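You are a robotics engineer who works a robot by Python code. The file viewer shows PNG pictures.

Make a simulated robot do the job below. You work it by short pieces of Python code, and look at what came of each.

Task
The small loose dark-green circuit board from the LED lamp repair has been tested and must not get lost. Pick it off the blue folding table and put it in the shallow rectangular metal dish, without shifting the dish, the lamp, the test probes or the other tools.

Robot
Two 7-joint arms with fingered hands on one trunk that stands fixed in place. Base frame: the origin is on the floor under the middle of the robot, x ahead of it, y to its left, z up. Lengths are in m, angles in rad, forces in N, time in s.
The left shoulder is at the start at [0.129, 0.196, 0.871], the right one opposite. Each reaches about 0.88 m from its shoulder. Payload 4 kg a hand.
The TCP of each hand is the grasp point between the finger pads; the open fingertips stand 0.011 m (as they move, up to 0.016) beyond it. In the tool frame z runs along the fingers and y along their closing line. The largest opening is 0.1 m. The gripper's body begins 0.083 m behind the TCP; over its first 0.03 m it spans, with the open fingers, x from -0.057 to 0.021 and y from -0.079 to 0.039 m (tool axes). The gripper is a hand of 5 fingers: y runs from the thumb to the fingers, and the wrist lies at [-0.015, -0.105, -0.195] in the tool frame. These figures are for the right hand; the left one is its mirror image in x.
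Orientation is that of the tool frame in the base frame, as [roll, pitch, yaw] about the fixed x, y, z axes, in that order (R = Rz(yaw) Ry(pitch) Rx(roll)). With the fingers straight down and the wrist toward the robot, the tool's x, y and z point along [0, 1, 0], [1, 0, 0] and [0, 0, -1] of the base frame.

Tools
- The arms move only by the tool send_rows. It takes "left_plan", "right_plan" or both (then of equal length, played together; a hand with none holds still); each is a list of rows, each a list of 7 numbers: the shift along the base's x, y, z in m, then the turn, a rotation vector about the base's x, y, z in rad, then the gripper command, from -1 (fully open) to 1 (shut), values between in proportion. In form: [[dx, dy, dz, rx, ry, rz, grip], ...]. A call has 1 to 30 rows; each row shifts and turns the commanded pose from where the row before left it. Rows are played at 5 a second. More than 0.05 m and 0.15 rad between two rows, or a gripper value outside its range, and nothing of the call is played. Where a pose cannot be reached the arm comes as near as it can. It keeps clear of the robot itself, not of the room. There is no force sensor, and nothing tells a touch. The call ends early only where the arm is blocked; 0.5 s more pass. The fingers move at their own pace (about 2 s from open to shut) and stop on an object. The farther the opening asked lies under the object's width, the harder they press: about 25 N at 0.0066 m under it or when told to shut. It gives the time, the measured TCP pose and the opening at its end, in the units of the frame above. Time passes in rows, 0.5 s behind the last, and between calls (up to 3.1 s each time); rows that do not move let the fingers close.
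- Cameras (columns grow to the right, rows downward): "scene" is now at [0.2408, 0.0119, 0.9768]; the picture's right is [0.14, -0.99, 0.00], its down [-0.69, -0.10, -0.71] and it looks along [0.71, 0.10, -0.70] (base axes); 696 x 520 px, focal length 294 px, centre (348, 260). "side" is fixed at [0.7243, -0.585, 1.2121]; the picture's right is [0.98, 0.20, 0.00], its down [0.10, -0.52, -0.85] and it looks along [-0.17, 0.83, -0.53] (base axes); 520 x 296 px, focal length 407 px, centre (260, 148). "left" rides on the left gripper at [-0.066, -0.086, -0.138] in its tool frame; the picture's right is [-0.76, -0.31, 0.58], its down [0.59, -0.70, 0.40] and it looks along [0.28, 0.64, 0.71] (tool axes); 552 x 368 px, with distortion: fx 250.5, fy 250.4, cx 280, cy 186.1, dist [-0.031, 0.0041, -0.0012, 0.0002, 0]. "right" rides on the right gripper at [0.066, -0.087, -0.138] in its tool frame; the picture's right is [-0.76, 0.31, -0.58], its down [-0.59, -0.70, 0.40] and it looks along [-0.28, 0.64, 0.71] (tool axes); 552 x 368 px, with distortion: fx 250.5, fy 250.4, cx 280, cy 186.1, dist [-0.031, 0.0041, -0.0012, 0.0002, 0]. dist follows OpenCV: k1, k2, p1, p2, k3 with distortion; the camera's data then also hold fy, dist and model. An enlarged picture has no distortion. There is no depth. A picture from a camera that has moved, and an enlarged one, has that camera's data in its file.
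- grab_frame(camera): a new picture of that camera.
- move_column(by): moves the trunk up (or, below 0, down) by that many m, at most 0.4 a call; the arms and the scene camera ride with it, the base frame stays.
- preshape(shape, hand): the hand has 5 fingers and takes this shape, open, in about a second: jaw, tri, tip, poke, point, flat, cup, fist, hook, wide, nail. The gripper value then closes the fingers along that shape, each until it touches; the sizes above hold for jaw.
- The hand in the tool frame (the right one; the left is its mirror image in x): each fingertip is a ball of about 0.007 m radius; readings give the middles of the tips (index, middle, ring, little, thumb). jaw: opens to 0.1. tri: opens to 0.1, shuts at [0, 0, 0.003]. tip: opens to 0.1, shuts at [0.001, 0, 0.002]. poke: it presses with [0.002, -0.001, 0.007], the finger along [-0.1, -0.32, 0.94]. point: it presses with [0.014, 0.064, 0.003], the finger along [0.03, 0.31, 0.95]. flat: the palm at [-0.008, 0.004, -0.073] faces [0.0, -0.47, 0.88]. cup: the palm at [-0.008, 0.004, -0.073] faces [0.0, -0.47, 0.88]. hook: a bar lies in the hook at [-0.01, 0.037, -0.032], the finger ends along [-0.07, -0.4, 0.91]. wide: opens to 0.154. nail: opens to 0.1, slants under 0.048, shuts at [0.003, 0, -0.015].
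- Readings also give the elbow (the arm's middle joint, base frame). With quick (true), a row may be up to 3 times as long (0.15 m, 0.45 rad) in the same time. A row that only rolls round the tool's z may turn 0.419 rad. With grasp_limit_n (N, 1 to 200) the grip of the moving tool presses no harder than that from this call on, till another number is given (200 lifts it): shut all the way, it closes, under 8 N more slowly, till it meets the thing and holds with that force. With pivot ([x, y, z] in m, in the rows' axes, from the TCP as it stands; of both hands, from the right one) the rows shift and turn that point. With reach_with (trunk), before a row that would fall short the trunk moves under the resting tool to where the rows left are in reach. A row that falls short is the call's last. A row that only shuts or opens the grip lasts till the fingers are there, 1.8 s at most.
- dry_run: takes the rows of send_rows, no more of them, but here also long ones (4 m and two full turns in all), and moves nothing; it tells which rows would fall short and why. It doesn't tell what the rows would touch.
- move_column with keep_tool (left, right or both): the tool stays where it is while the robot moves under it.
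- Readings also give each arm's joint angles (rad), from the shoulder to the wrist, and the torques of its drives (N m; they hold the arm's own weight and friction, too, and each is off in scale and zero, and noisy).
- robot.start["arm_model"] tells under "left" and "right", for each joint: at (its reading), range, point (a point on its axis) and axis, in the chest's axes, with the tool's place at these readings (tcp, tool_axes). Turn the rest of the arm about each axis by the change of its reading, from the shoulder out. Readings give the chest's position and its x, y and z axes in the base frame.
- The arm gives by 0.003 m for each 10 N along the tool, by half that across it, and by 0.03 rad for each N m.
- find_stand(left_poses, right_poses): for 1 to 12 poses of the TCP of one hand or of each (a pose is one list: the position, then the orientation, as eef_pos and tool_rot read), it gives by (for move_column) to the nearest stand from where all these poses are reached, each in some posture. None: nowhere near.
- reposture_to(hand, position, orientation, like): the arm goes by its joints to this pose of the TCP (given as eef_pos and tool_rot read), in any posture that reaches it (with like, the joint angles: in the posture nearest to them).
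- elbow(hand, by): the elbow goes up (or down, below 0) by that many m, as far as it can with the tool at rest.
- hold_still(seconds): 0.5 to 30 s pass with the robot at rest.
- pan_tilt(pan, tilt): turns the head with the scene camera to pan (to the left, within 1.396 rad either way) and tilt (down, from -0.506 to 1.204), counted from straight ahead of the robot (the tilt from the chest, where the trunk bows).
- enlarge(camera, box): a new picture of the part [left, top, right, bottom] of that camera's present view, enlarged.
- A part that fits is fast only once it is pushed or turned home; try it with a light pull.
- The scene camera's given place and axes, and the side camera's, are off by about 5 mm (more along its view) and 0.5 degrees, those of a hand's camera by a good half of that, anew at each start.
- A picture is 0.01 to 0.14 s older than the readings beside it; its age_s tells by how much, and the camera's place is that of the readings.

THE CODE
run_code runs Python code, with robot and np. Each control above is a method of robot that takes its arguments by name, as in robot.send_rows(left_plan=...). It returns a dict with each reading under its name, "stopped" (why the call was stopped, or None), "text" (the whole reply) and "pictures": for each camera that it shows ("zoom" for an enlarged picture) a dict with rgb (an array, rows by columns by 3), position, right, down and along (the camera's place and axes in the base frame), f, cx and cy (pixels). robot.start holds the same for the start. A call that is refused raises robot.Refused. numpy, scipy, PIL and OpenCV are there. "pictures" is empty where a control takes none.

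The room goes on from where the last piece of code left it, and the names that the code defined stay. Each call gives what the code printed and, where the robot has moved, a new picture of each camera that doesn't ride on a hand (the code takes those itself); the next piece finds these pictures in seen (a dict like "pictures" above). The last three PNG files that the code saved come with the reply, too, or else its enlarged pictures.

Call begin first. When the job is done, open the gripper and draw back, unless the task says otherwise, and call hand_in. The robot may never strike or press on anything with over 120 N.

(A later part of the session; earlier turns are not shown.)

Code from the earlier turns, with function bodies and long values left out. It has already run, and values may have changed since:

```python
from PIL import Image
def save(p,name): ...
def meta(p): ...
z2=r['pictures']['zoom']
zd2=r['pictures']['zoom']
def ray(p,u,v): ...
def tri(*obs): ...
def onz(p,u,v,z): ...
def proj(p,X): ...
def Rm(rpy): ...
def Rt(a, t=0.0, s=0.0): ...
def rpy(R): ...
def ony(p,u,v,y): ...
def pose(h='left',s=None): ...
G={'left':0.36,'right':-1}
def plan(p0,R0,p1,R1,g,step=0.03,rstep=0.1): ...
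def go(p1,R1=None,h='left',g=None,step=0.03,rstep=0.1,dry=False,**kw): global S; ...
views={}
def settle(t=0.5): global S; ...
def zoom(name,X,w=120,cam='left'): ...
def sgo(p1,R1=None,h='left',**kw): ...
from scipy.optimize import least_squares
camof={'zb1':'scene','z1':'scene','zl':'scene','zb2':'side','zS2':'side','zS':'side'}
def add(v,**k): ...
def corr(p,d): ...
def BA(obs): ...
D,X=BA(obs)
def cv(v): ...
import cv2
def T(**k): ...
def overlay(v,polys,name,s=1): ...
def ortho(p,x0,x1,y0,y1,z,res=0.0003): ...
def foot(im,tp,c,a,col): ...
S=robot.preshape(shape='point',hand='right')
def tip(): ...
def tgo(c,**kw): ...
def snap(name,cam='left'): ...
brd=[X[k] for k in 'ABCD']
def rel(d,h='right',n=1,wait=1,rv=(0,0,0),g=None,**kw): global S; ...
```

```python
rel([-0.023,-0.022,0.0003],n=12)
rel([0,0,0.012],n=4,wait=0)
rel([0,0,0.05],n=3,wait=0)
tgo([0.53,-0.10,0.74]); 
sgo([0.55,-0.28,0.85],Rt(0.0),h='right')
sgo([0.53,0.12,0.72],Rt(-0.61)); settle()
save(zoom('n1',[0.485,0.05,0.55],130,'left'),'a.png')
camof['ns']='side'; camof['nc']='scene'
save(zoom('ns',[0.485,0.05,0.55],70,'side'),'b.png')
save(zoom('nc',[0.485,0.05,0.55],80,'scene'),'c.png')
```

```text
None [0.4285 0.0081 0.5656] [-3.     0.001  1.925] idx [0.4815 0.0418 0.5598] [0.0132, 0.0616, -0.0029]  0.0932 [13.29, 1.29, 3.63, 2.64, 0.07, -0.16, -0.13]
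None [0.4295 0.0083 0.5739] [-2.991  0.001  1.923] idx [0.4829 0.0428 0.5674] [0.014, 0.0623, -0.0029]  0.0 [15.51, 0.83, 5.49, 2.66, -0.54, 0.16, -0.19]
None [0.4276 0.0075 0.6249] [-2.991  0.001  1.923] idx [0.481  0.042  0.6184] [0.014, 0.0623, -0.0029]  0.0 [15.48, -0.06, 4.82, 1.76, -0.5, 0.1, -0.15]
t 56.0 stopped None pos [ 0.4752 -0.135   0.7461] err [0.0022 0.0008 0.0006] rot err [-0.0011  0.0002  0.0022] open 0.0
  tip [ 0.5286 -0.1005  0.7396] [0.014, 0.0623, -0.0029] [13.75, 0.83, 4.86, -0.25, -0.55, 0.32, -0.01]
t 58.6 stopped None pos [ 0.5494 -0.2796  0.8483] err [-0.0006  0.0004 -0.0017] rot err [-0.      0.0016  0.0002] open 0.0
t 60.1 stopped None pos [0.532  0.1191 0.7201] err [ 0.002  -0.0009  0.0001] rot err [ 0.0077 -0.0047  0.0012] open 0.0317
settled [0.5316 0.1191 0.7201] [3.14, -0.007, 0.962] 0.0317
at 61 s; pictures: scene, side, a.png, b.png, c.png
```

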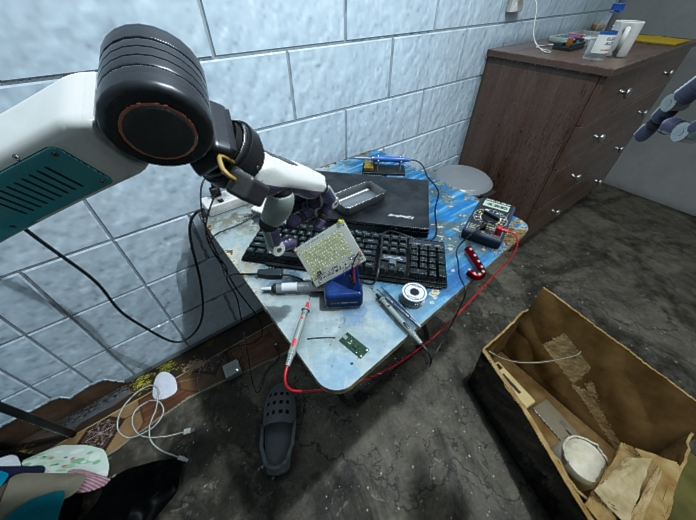

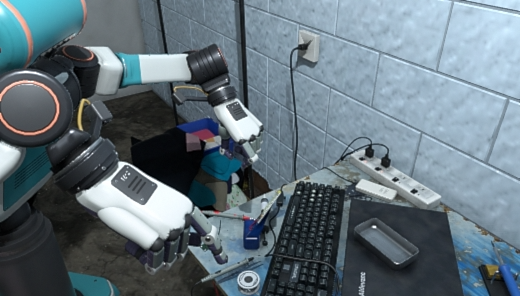

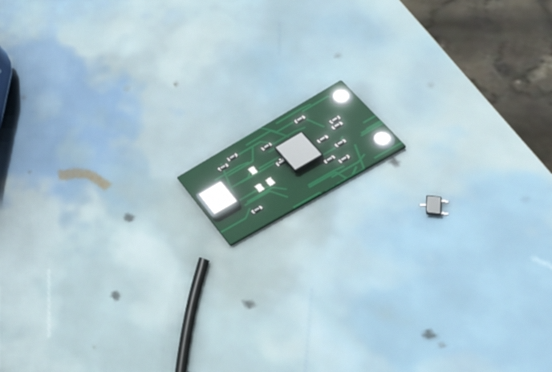

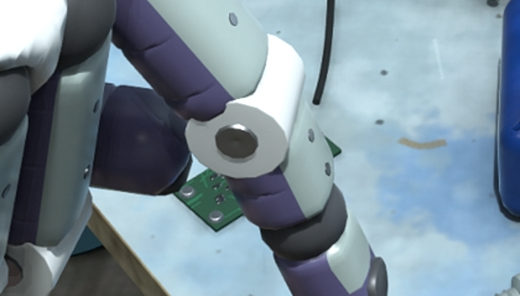

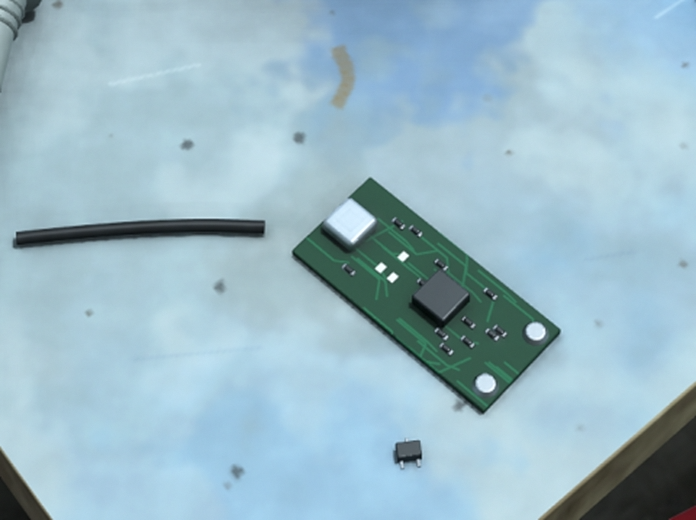

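```python
ZB=0.5515
nb={'A':((177,179),(371,177)),'B':((341,80),(561,331)),'C':((406,146),(483,411)),'D':((231,245),(292,254))}
N={}
for k,(a,b) in nb.items():
    x,e=tri((cv('n1'),*a),(cv('nc'),*b)); N[k]=onz(cv('n1'),*a,ZB); print(k,x,np.round(e,4),N[k],onz(cv('nc'),*b,ZB))
cB=np.mean(list(N.values()),0); dl=(N['A']+N['D']-N['B']-N['C'])/2; aB=np.arctan2(dl[1],dl[0])-np.pi/2
print(cB,aB,np.linalg.norm(dl))
wr=onz(cv('nc'),264,228,0.551); wt=onz(cv('nc'),16,239,0.551); print(wr,wt,np.degrees(np.arctan2(*(wr-wt)[1::-1])),np.degrees(np.arctan2(*(X['wroot']-X['wtip'])[1::-1])))
print('smd',onz(cv('nc'),409,452,0.551))
sgo([0.55,-0.36,0.87],Rt(0.0),h='right')
z=zoom('w8',[0.50,0.05,0.55],270)
im,tp=ortho(cv('w8'),0.40,0.62,-0.06,0.17,0.550)
foot(im,tp,cB[:2],aB,(0,160,0))
cv2.polylines(im,[np.array([tp(*q) for q in [(0.5452,0.100),(0.556,0.033),(0.592,0.039),(0.581,0.106)]],np.int32)],True,(255,128,0),1)
cv2.line(im,tp(*X['wroot'][:2]),tp(*X['wtip'][:2]),(255,0,0),1)
Image.fromarray(im).save('a.png')
```

```text
A [0.5025 0.0545 0.5519] [0. 0.] [0.5026 0.0544 0.5515] [0.5028 0.0545 0.5515]
B [0.4755 0.0152 0.5517] [0.0001 0.0001] [0.4756 0.015  0.5515] [0.4755 0.0153 0.5515]
C [0.4577 0.0277 0.5521] [0.0001 0.0001] [0.4578 0.0274 0.5515] [0.4579 0.0278 0.5515]
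D [0.4846 0.0666 0.5516] [0.0004 0.0004] [0.4848 0.0662 0.5515] [0.4843 0.0669 0.5515]
[0.4802 0.0408 0.5515] -0.6039811629822667 0.04753204636782714
[0.4894 0.0731 0.551 ] [0.4806 0.1193 0.551 ] -79.23355828190766 -27.03244113513536
smd [0.4487 0.0399 0.551 ]
t 61.6 stopped None pos [ 0.5519 -0.3584  0.8685] err [ 0.0019  0.0016 -0.0015] rot err [-0.      0.0016  0.0002] open 0.0
at 62 s; pictures: scene, side, a.png
```

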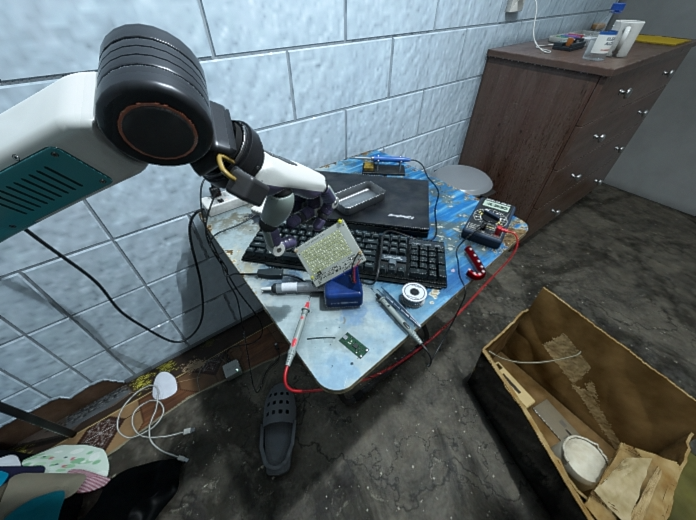

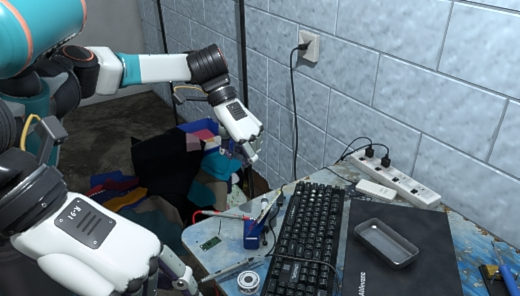

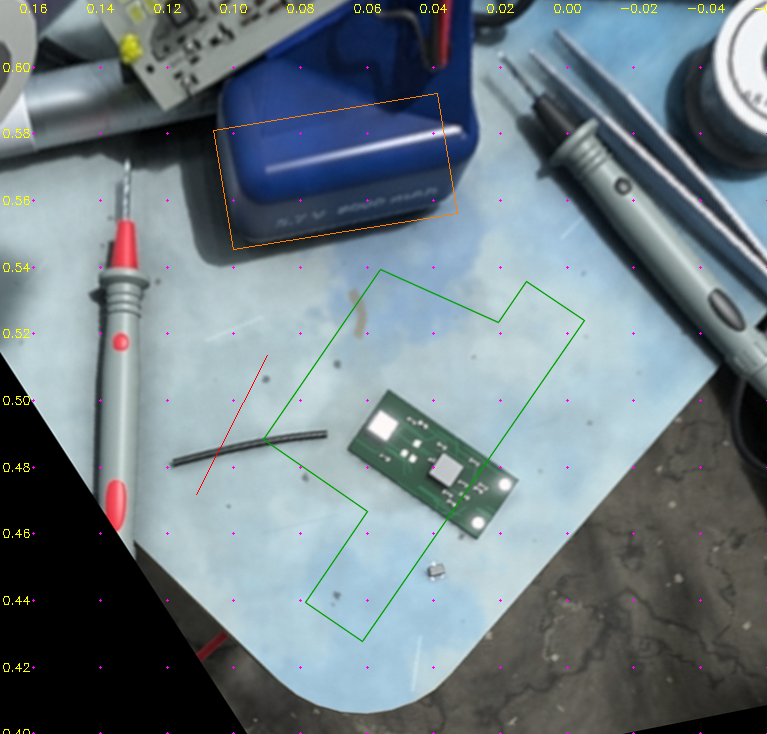

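```python
RG=Rt(aB)
f=np.array(S['left_fingertips']); mid=(f[0]+f[4])/2; print(mid)
pg=cB-RG@np.array([mid[0],mid[1],0]); print(pg)
print(go([pg[0],pg[1],0.54],RG,dry=True))
sgo([0.505,0.05,0.66],RG)
sgo([pg[0],pg[1],0.60],RG,step=0.015)
sgo([pg[0],pg[1],0.568],RG,step=0.008); settle(); print(S['left_joint angles'],S['left_joint torques'])
def tipsL():
    p,R=pose(); f=np.array(S['left_fingertips']); return p+R@f[0],p+R@f[4]
brd=[N[k] for k in 'ABCD']
def look(c,ws=80,wl=170,wc=90,polys=None):
    t=tipsL(); pl=(polys or [])+[([t[0]],(255,255,0)),([t[1]],(255,255,0))]
    zoom('s',c,ws,'side'); zoom('l',c,wl,'left'); zoom('c',c,wc,'scene')
    overlay('s',pl,'a.png',1.5); overlay('l',pl,'b.png',1.5); overlay('c',pl,'c.png',1)
look(cB+[0,0,0.01],polys=[(brd,(255,0,0))]); print(tipsL())
```

```text
[-0.0023 -0.0003 -0.0146]
[0.4818 0.0425 0.5515]
every row is in reach
left fingertips at the last pose, as now bent (base frame): [[0.498, 0.029, 0.555], [0.477, 0.057, 0.573], [0.48, 0.073, 0.582], [0.487, 0.081, 0.589], [0.46, 0.055, 0.556]]
t 62.8 stopped None pos [0.5033 0.0511 0.6617] err [-0.0017  0.0011  0.0017] rot err [-0.0061  0.0035 -0.0048] open 0.0317
t 64.2 stopped None pos [0.4817 0.0439 0.6003] err [-0.0001  0.0014  0.0003] rot err [0.0039 0.0004 0.0012] open 0.0317
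t 65.6 stopped None pos [0.482  0.0414 0.5674] err [ 0.0002 -0.0011 -0.0006] rot err [0.0039 0.0004 0.0012] open 0.0317
settled [0.4817 0.0413 0.5676] [-3.139, -0.003, 0.968] 0.0317
[1.251, 0.789, -1.225, 2.367, 0.628, -1.344, 0.848] [18.37, 1.62, 5.0, 4.78, -0.37, 0.49, 0.04]
(array([0.4996, 0.026 , 0.5817]), array([0.4606, 0.053 , 0.5826]))
at 66 s; pictures: scene, side, a.png, b.png, c.png
```

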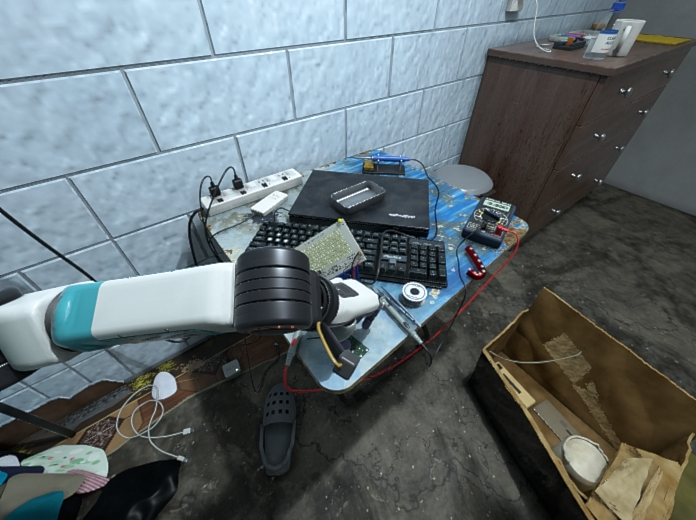

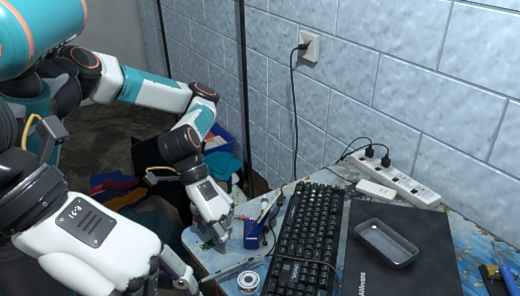

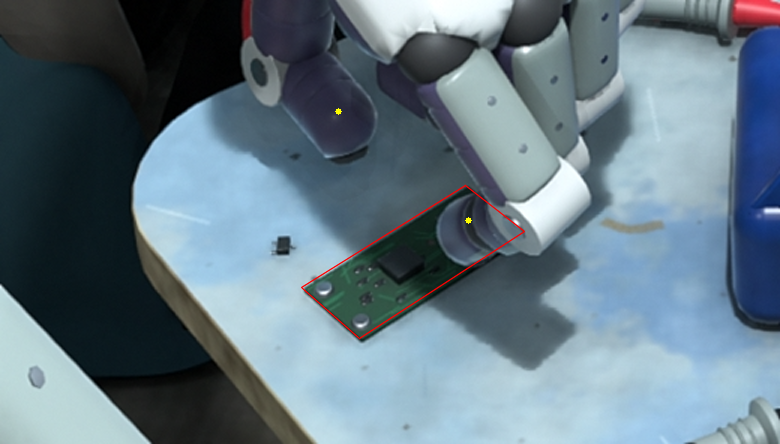

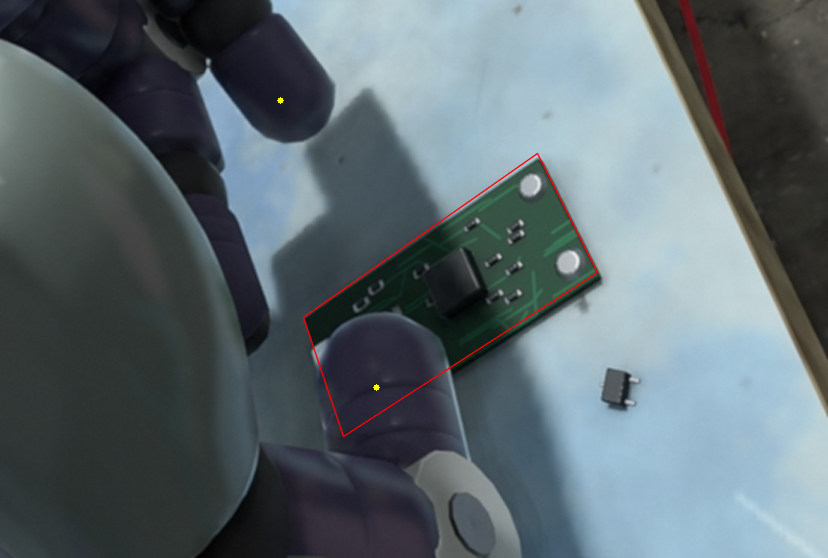

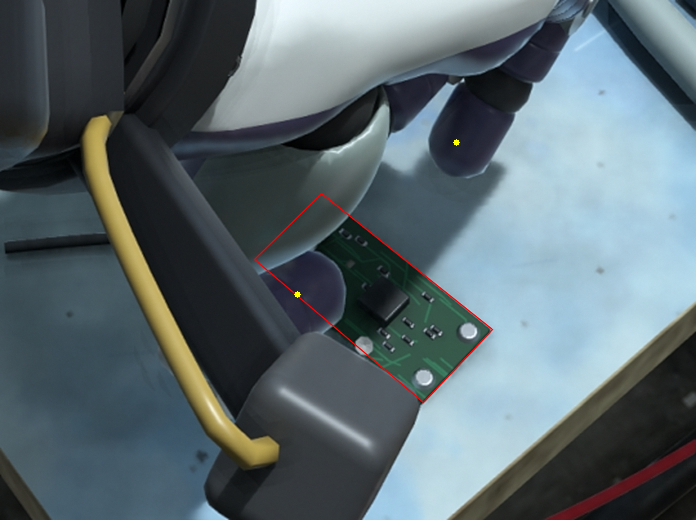

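```python
rel([0,0.001,-0.016],h='left',n=4)
base=np.array(S['left_joint torques'])
for i in range(9):
    rel([0,0,-0.0015],h='left')
    tq=np.array(S['left_joint torques'])
    if tq[0]<base[0]-0.9: print('touch'); break
look(cB+[0,0,0.005],ws=70,wl=150,polys=[(brd,(255,0,0))]); print(tipsL())
```

```text
None [0.4821 0.0413 0.5506] [-3.139 -0.002  0.968] idx [0.5    0.026  0.5647] [-0.0024, 0.0234, -0.0142] [-0.0023, -0.024, -0.0149] 0.0317 [17.44, 1.6, 5.01, 4.96, -0.41, 0.55, 0.05]
None [0.4826 0.0418 0.5488] [-3.139 -0.003  0.968] idx [0.5005 0.0265 0.5629] [-0.0024, 0.0234, -0.0142] [-0.0023, -0.024, -0.0149] 0.0317 [16.99, 1.69, 4.91, 4.69, -0.39, 0.55, -0.02]
None [0.4821 0.0416 0.5486] [-3.139 -0.003  0.968] idx [0.5    0.0263 0.5627] [-0.0024, 0.0234, -0.0142] [-0.0023, -0.024, -0.0149] 0.0317 [16.84, 1.65, 4.94, 4.71, -0.39, 0.55, 0.0]
None [0.4814 0.0416 0.5464] [-3.139 -0.003  0.968] idx [0.4993 0.0263 0.5605] [-0.0024, 0.0234, -0.0142] [-0.0023, -0.024, -0.0149] 0.0317 [17.03, 1.77, 4.87, 5.1, -0.4, 0.56, 0.01]
None [0.4825 0.0429 0.5454] [-3.139 -0.003  0.968] idx [0.5004 0.0276 0.5595] [-0.0024, 0.0234, -0.0142] [-0.0023, -0.024, -0.0149] 0.0317 [17.02, 1.71, 4.91, 4.96, -0.39, 0.56, 0.0]
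None [0.4828 0.0428 0.545 ] [-3.139 -0.003  0.968] idx [0.5007 0.0275 0.5591] [-0.0024, 0.0234, -0.0142] [-0.0023, -0.024, -0.0149] 0.0317 [16.81, 1.68, 4.91, 4.88, -0.35, 0.49, 0.0]
None [0.482  0.0427 0.5425] [ 3.14  -0.004  0.97 ] idx [0.4999 0.0275 0.5567] [-0.0024, 0.0234, -0.0142] [-0.0023, -0.024, -0.0149] 0.0321 [15.21, 2.86, 4.28, 4.3, -0.21, 0.21, -0.01]
touch
(array([0.4999, 0.0275, 0.5567]), array([0.4608, 0.0543, 0.5574]))
at 70 s; pictures: scene, side, a.png, b.png, c.png
```

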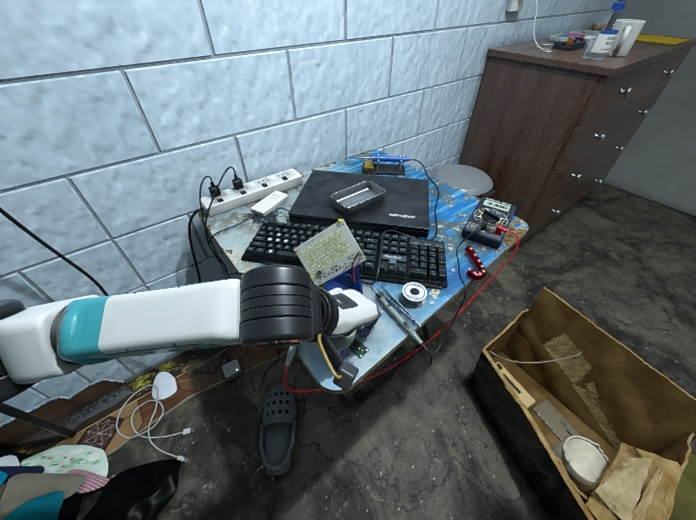

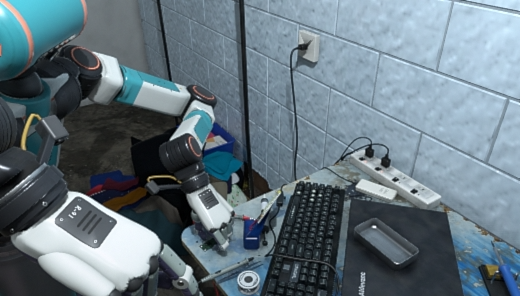

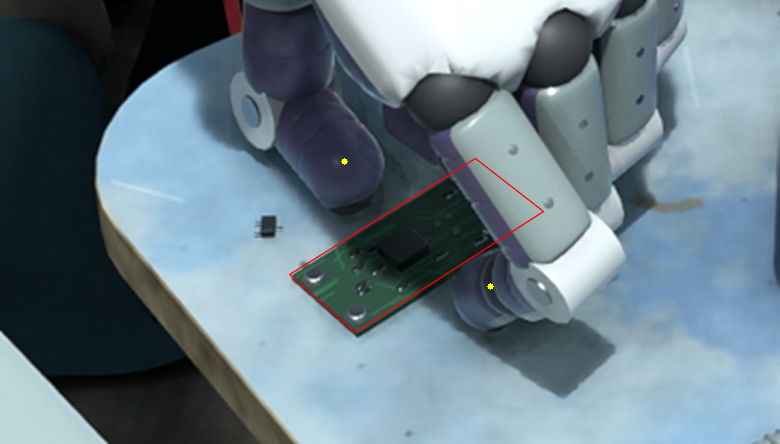

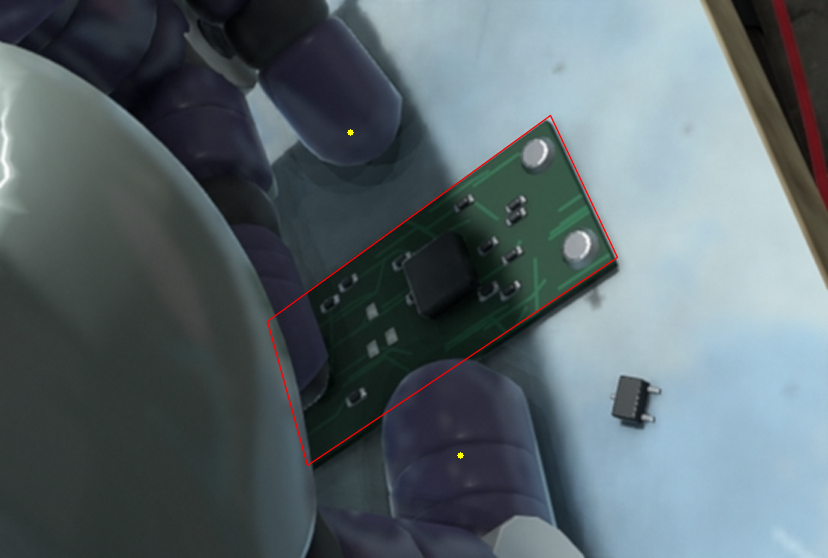

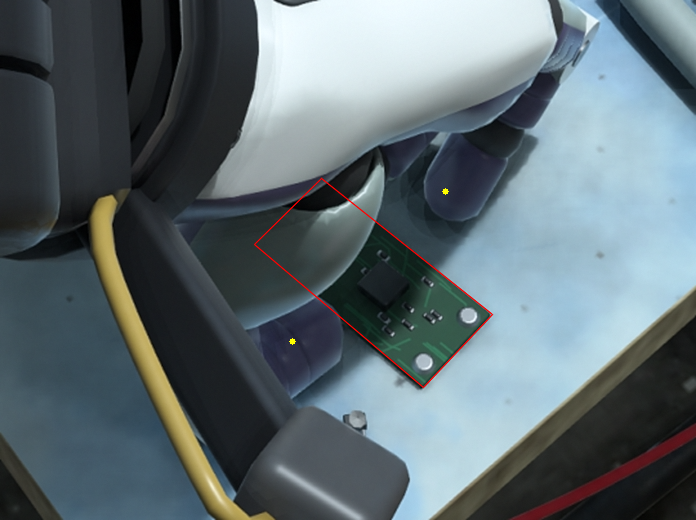

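```python
rel([0,0,-0.0006],h='left',wait=0)
rel([0,0,0],h='left',g=1,n=1,wait=4,grasp_limit_n=5)
print(S['text'])
look(cB+[0,0,0.005],ws=70,wl=150,polys=[(brd,(255,0,0))]); print(tipsL())
```

```text
None [0.4823 0.0423 0.5424] [ 3.138 -0.004  0.97 ] idx [0.5002 0.0271 0.5567] [-0.0024, 0.0234, -0.0142] [-0.0023, -0.024, -0.0149] 0.0318 [14.29, 2.02, 3.65, 3.41, -0.12, 0.21, -0.04]
None [0.482  0.0418 0.5435] [ 3.14  -0.002  0.97 ] idx [0.4911 0.0307 0.5584] [-0.004, 0.0138, -0.0149] [-0.002, -0.0166, -0.0147] 0.0146 [15.75, 2.18, 4.1, 4.31, -0.15, 0.27, -0.03]
t: 73.0
left_eef_pos: [0.482, 0.0418, 0.5435]
left_tool_rot: [3.14, -0.002, 0.97]
left_opening: 0.0146
left_shape: nail
left_fingertips: [[-0.004, 0.0138, -0.0149], [0.0077, -0.0161, -0.0435], [0.0226, -0.0206, -0.051], [0.0319, -0.0181, -0.0589], [-0.002, -0.0166, -0.0147]]
left_joint angles: [1.203, 0.791, -1.248, 2.335, 0.565, -1.295, 0.84]
left_joint torques: [15.75, 2.18, 4.1, 4.31, -0.15, 0.27, -0.03]
left_elbow: [0.3288, 0.4206, 0.6992]
right_eef_pos: [0.5511, -0.3589, 0.8697]
right_tool_rot: [3.141, 0.0, 1.571]
right_opening: 0.0
right_shape: point
right_fingertips: [[0.014, 0.0623, -0.0029], [-0.0088, -0.0194, -0.0453], [-0.023, -0.0218, -0.0491], [-0.0339, -0.02, -0.0544], [0.0183, 0.0303, -0.0251]]
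right_joint angles: [1.941, 1.351, -0.939, 1.993, 1.445, -1.618, 0.597]
right_joint torques: [11.61, 0.52, 5.41, -0.53, -0.4, 0.71, -0.08]
right_elbow: [0.2262, -0.5265, 0.8918]
left joints allow a turn about the tool's z of: [4.014, -0.873]
trunk travel left (down, up): [-0.075, 0.672]
chest position: [0.1096, -0.0011, 0.8793]
chest axes: [[0.9297, 0.0001, -0.3682], [-0.0001, 1.0, 0.0001], [0.3682, -0.0001, 0.9297]]
head pan, tilt: [0.14, 0.775]
(array([0.4911, 0.0307, 0.5584]), array([0.4671, 0.0495, 0.5582]))
at 73 s; pictures: scene, side, a.png, b.png, c.png
```

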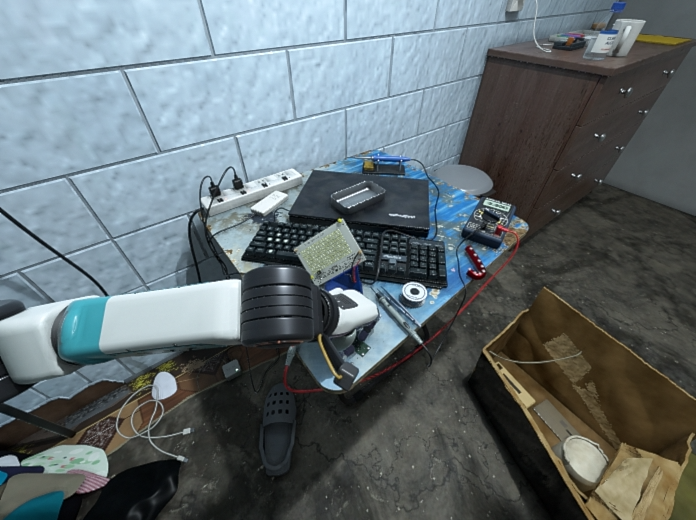

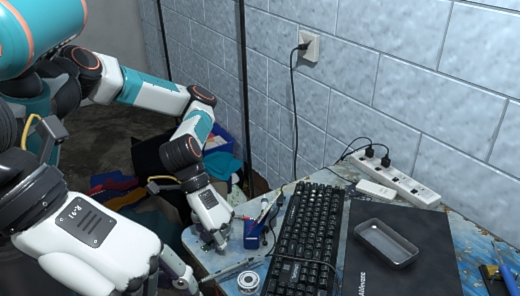

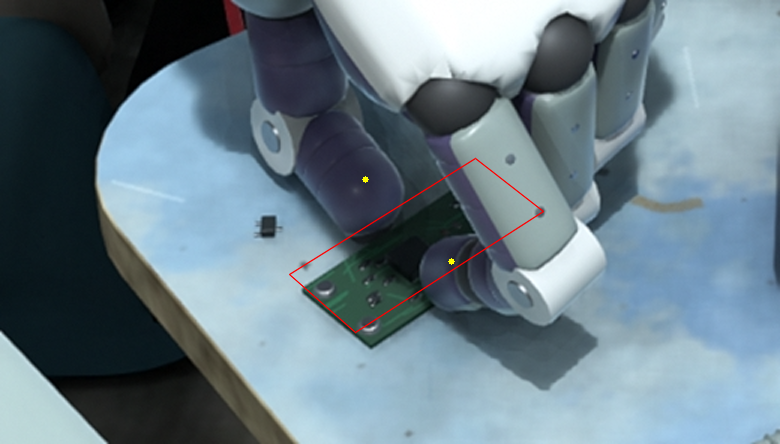

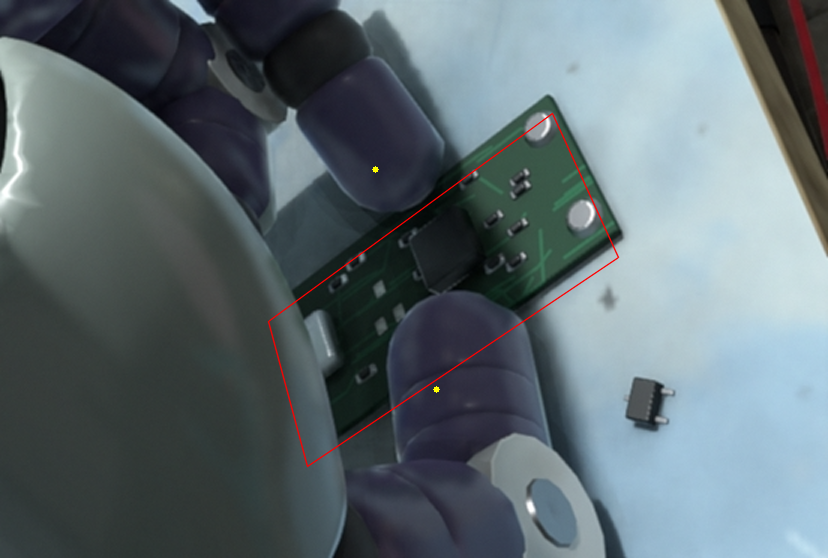

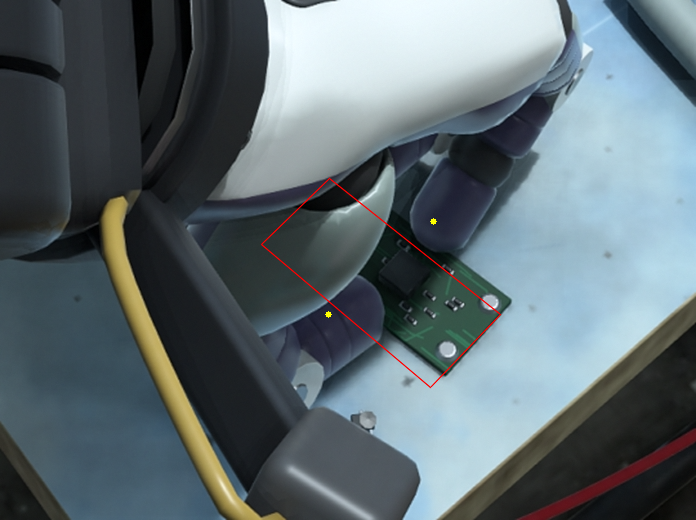

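```python
rel([0,0,0],h='left',n=1,wait=3)
rel([0,0,0.008],h='left',n=2,wait=1)
rel([0,0,0.008],h='left',n=1,wait=1)
look(cB+[0,0,0.012],ws=70,wl=150,polys=[(brd,(255,0,0))]); print(tipsL())
```

```text
None [0.482  0.0418 0.5435] [ 3.14  -0.002  0.97 ] idx [0.4911 0.0307 0.5584] [-0.004, 0.0138, -0.0149] [-0.002, -0.0166, -0.0147] 0.0146 [15.64, 2.19, 4.17, 4.16, -0.16, 0.25, -0.02]
None [0.4823 0.0413 0.5496] [-3.139 -0.003  0.97 ] idx [0.4914 0.0301 0.5645] [-0.004, 0.0138, -0.0149] [-0.002, -0.0166, -0.0147] 0.0142 [17.85, 2.22, 5.11, 4.85, -0.3, 0.44, 0.01]
None [0.4805 0.0422 0.5581] [-3.141 -0.005  0.97 ] idx [0.4896 0.031  0.573 ] [-0.004, 0.0138, -0.0149] [-0.002, -0.0166, -0.0147] 0.0142 [18.2, 2.14, 5.09, 4.95, -0.29, 0.46, 0.0]
(array([0.4896, 0.031 , 0.573 ]), array([0.4656, 0.0499, 0.5728]))
at 75 s; pictures: scene, side, a.png, b.png, c.png
```

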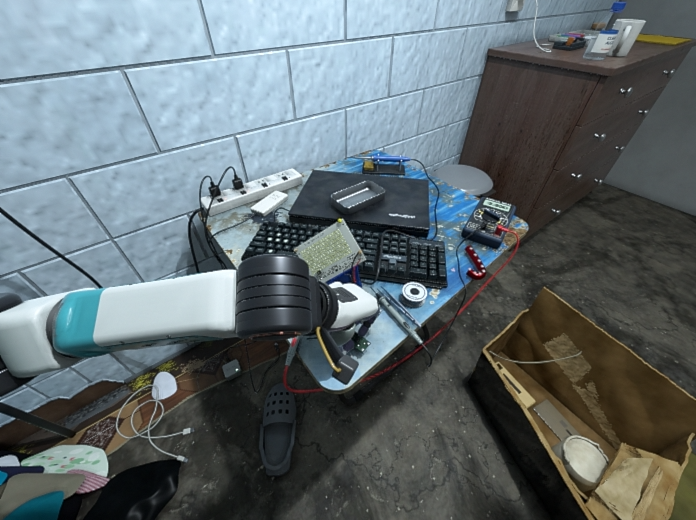

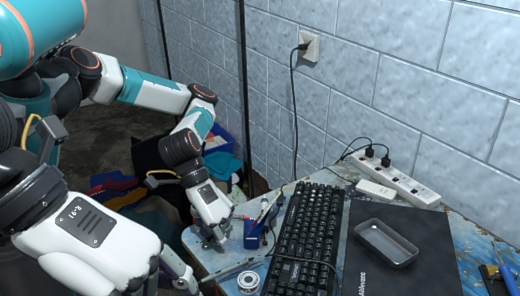

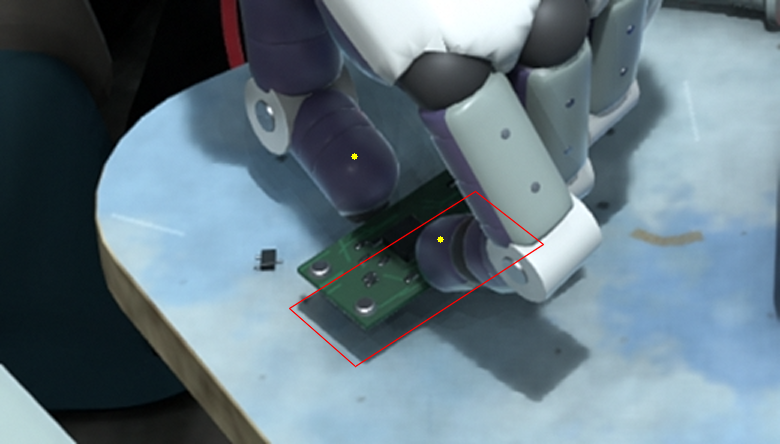

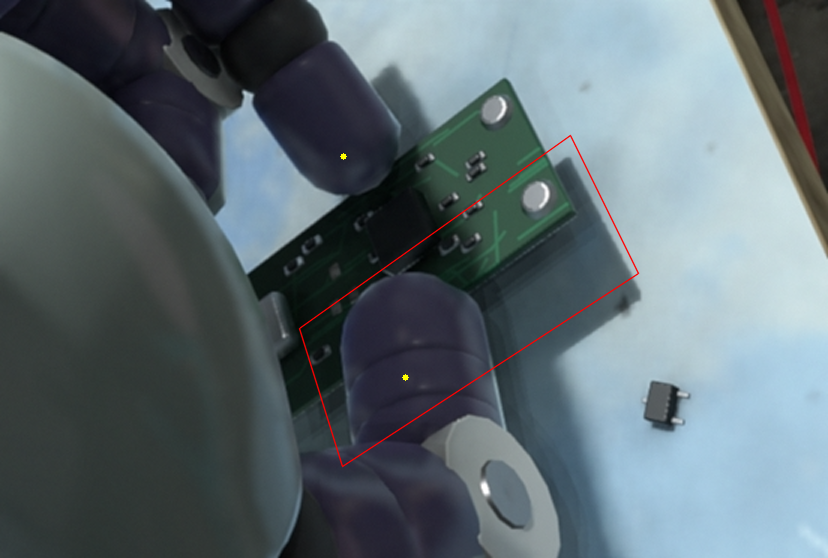

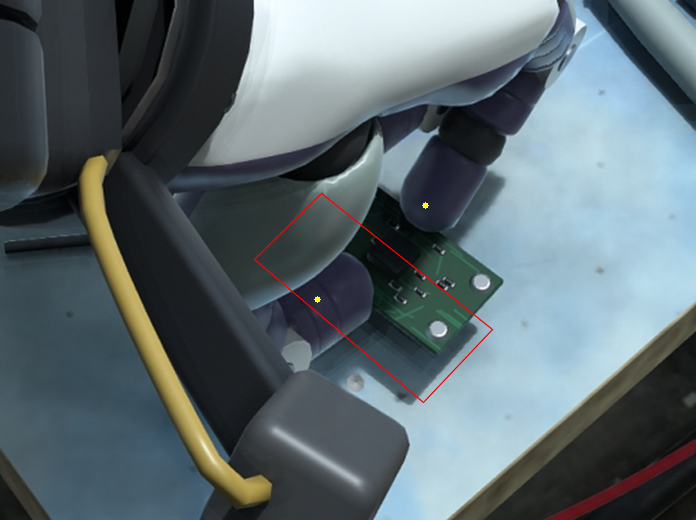

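```python
views['z2']=z2; views['zd2']=zd2; camof['z2']='scene'; camof['zd2']='side'
rim={'z2':[(182,243),(188,229),(290,188),(386,150),(405,149),(450,174),(492,199),(493,213),(400,255),(290,300),(270,302),(255,297),(220,272)],
     'zd2':[(120,95),(127,84),(155,68),(186,53),(202,52),(290,117),(368,171),(372,184),(362,196),(335,211),(303,228),(290,231),(275,225),(200,163)]}
def rr(x,pts):
    cx,cy,a,L,W,r,z=x; q=(pts[:,:2]-[cx,cy])@np.array([[np.cos(a),-np.sin(a)],[np.sin(a),np.cos(a)]])
    d=np.abs(q)-[L/2-r,W/2-r]; return np.linalg.norm(np.maximum(d,0),axis=1)+np.minimum(d.max(1),0)-r
def res(x): return rr(x,np.array([onz(cv(v),*uv,x[6]) for v in rim for uv in rim[v]]))
sol=least_squares(res,[0.853,0.077,-0.75,0.125,0.07,0.01,0.6]); dish=sol.x; print(dish,np.abs(sol.fun).max())
def outline(x,z,inset=0):
    cx,cy,a,L,W,r,_=x; o=[]
    for k,(sx,sy) in enumerate([(1,1),(-1,1),(-1,-1),(1,-1)]):
        for t in np.linspace(0,np.pi/2,6):
            u=sx*(L/2-r)+(r-inset)*np.cos(t+k*np.pi/2); v=sy*(W/2-r)+(r-inset)*np.sin(t+k*np.pi/2)
            o.append([cx+u*np.cos(a)-v*np.sin(a),cy+u*np.sin(a)+v*np.cos(a),z])
    return o
pl=[(outline(dish,dish[6]),(255,0,0)),(outline(dish,dish[6]-0.025),(0,255,0))]
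overlay('z2',pl,'a.png',1); overlay('zd2',pl,'b.png',1.5)
print('laptop logo',T(z2=(520,345),zd2=(154,268)))
for a in (-0.75,-0.6,-0.4):
    for s in (0,0.2,0.35,0.5):
        row=[]
        for t in (0,0.1,0.2,0.3):
            R=Rt(a,t,s); row.append(robot.find_stand(left_poses=[[dish[0],dish[1],0.572]+rpy(R)])['by'])
        print(a,s,R[:,0],row)
```

```text
[ 0.8546  0.0774 -0.7894  0.1244  0.0677  0.0107  0.6013] 0.001780880273495192
laptop logo (array([ 0.8112, -0.001 ,  0.5768]), [6.756057758646459e-05, 6.756057758662788e-05])
-0.75 0 [0.6816 0.7317 0.    ] [None, None, None, None]
-0.75 0.2 [0.6251 0.7571 0.1898] [None, None, 0.0, 0.0]
-0.75 0.35 [0.5662 0.7564 0.3276] [0.0, 0.0, 0.0, 0.0]
-0.75 0.5 [0.4945 0.7387 0.458 ] [0.0, 0.0, 0.0, 0.0]
-0.6 0 [0.5646 0.8253 0.    ] [None, None, None, 0.0]
-0.6 0.2 [0.5049 0.842  0.1898] [None, 0.0, 0.0, 0.0]
-0.6 0.35 [0.4468 0.8325 0.3276] [0.0, 0.0, 0.0, 0.0]
-0.6 0.5 [0.3786 0.8043 0.458 ] [0.0, 0.0, 0.0, 0.0]
-0.4 0 [0.3894 0.9211 0.    ] [None, None, 0.0, 0.0]
-0.4 0.2 [0.3276 0.9256 0.1898] [None, 0.0, 0.0, 0.0]
-0.4 0.35 [0.2725 0.9047 0.3276] [None, 0.0, 0.0, 0.0]
-0.4 0.5 [0.2113 0.8635 0.458 ] [0.0, 0.0, 0.0, 0.0]
at 75 s; pictures: scene, side, a.png, b.png
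```

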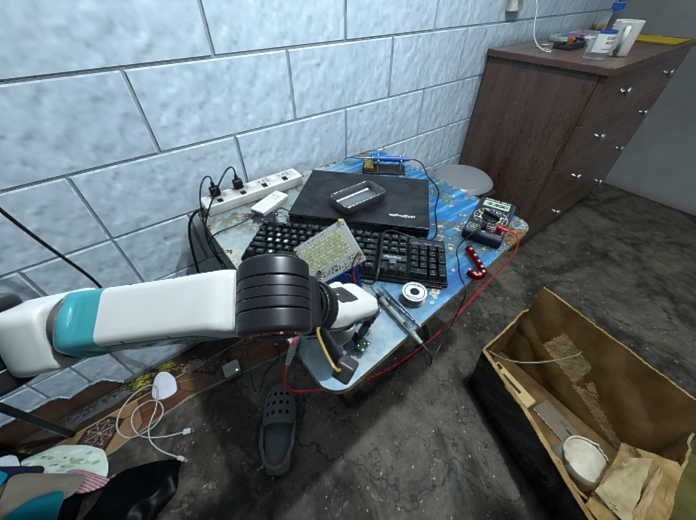

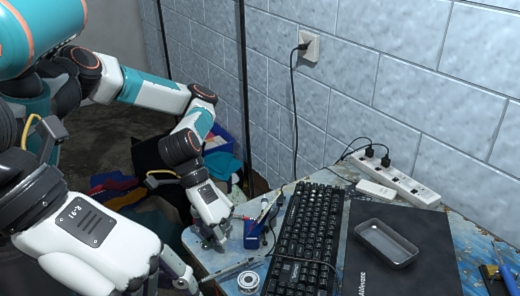

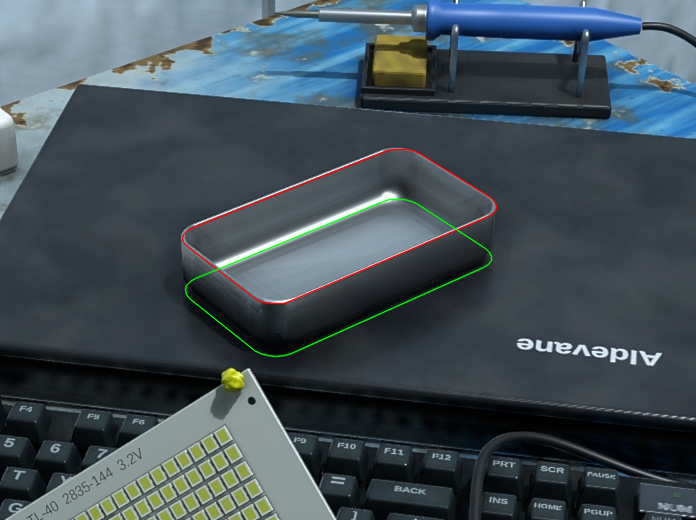

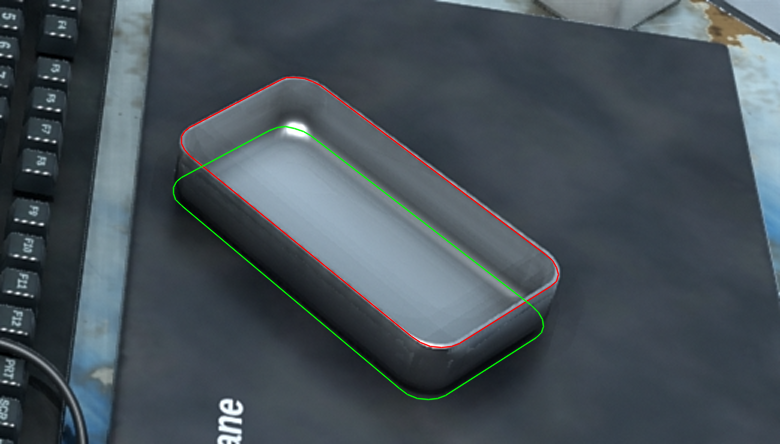

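```python
rel([0.005,0,0.048],h='left',n=6,wait=0)
sgo([0.51,0.04,0.735],RG,step=0.012)
RD=Rt(-0.74,0.05,0.30)
p0,R0=pose()
rows=plan(p0,R0,[0.72,0.06,0.735],RD,1,0.03,0.1)+plan(np.array([0.72,0.06,0.735]),RD,[0.854,0.078,0.67],RD,1,0.03)+plan(np.array([0.854,0.078,0.67]),RD,[0.854,0.078,0.575],RD,1,0.02)
print(len(rows),robot.dry_run(left_plan=rows)['text'])
p,R=pose(); save(zoom('h1',p+[0,0,0.008],130,'left'),'a.png'); save(zoom('s',p+[0,0,0.02],100,'side'),'b.png'); save(zoom('c',p+[0,0,0.02],130,'scene'),'c.png')
```

```text
None [0.4867 0.0413 0.6051] [-3.139 -0.005  0.97 ] idx [0.4958 0.0301 0.6199] [-0.004, 0.0138, -0.0149] [-0.002, -0.0166, -0.0147] 0.0146 [18.86, 1.36, 5.29, 3.88, -0.36, 0.42, 0.07]
t 79.3 stopped None pos [0.5088 0.041  0.7356] err [-0.0012  0.001   0.0006] rot err [-0.0062 -0.0001 -0.0038] open 0.0137
19 every row is in reach
left fingertips at the last pose, as now bent (base frame): [[0.859, 0.063, 0.588], [0.838, 0.086, 0.62], [0.843, 0.098, 0.631], [0.848, 0.101, 0.641], [0.839, 0.085, 0.586]]
at 79 s; pictures: scene, side, a.png, b.png, c.png
```

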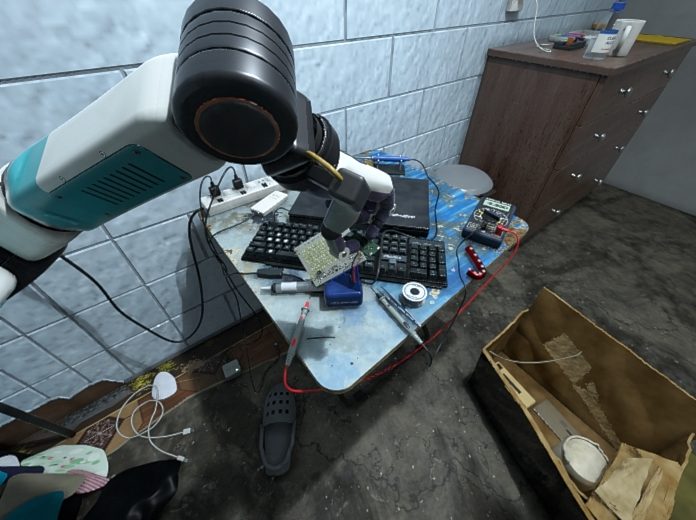

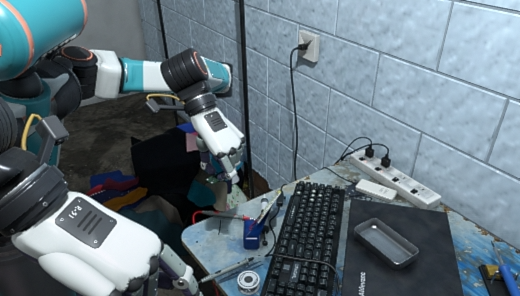

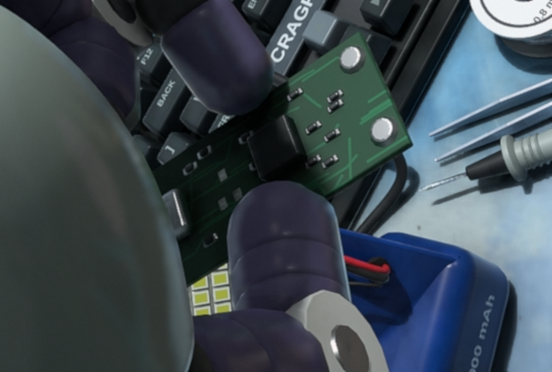

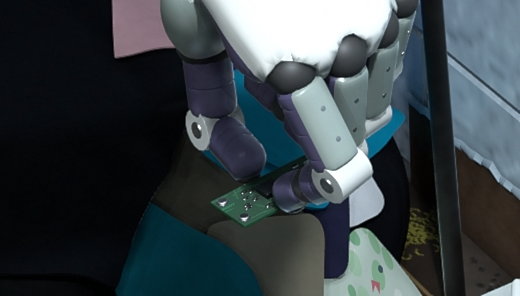

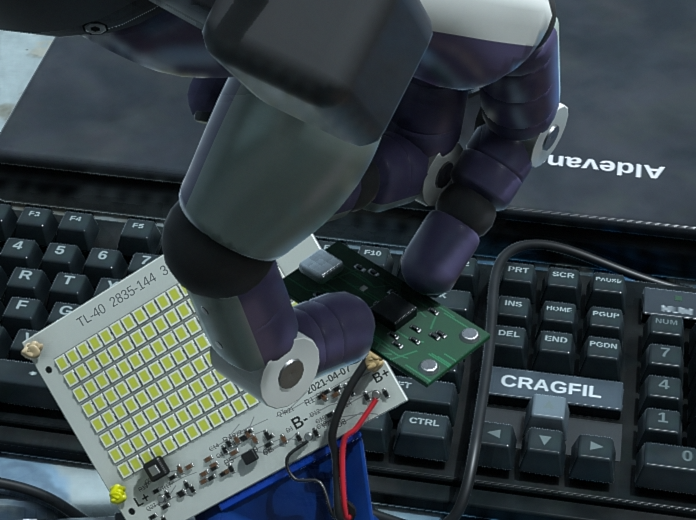

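```python
p,R=pose()
for k,o in {'B':dict(h1=(360,33),c=(490,335),s=(247,228)),'C':dict(h1=(412,144),c=(427,385),s=(210,202))}.items():
    x,e=T(**o); print(k,R.T@(x-p),np.round(e,4))
x=onz(cv('c'),338,240,p[2]+0.009); print('A',R.T@(x-p))
print('mid PIP',T(c=(447,172),s=(360,135)))
sgo([0.72,0.06,0.74],RD,step=0.015,rstep=0.04)
sgo([0.85,0.078,0.66],RD,step=0.012); settle(); print(S['left_joint angles'],S['left_elbow'])
pl=[(outline(dish,dish[6]),(255,0,0))]
look(np.array([0.854,0.078,0.63]),ws=140,wl=260,wc=130,polys=pl)
```

```text
B [-0.0246  0.0149 -0.0055] [0.0004 0.0002 0.0005]
C [-0.0247 -0.0075 -0.0057] [0.0005 0.0002 0.0005]
A [ 0.0214  0.0144 -0.0091]
mid PIP (array([0.5418, 0.0301, 0.7679]), [0.0074475330820102, 0.007447533082010082])
t 82.7 stopped None pos [0.7227 0.0607 0.7404] err [0.0027 0.0007 0.0004] rot err [-0.0038 -0.0034  0.0032] open 0.0137
t 85.7 stopped None pos [0.8496 0.0766 0.6582] err [-0.0004 -0.0014 -0.0018] rot err [ 0.0053  0.0039 -0.0063] open 0.0136
settled [0.8497 0.0777 0.6581] [3.096, -0.301, 0.838] 0.0136
[1.703, 0.298, -1.112, 0.97, 1.0, -1.012, -0.227] [0.4563, 0.269, 0.8047]
at 86 s; pictures: scene, side, a.png, b.png, c.png
```

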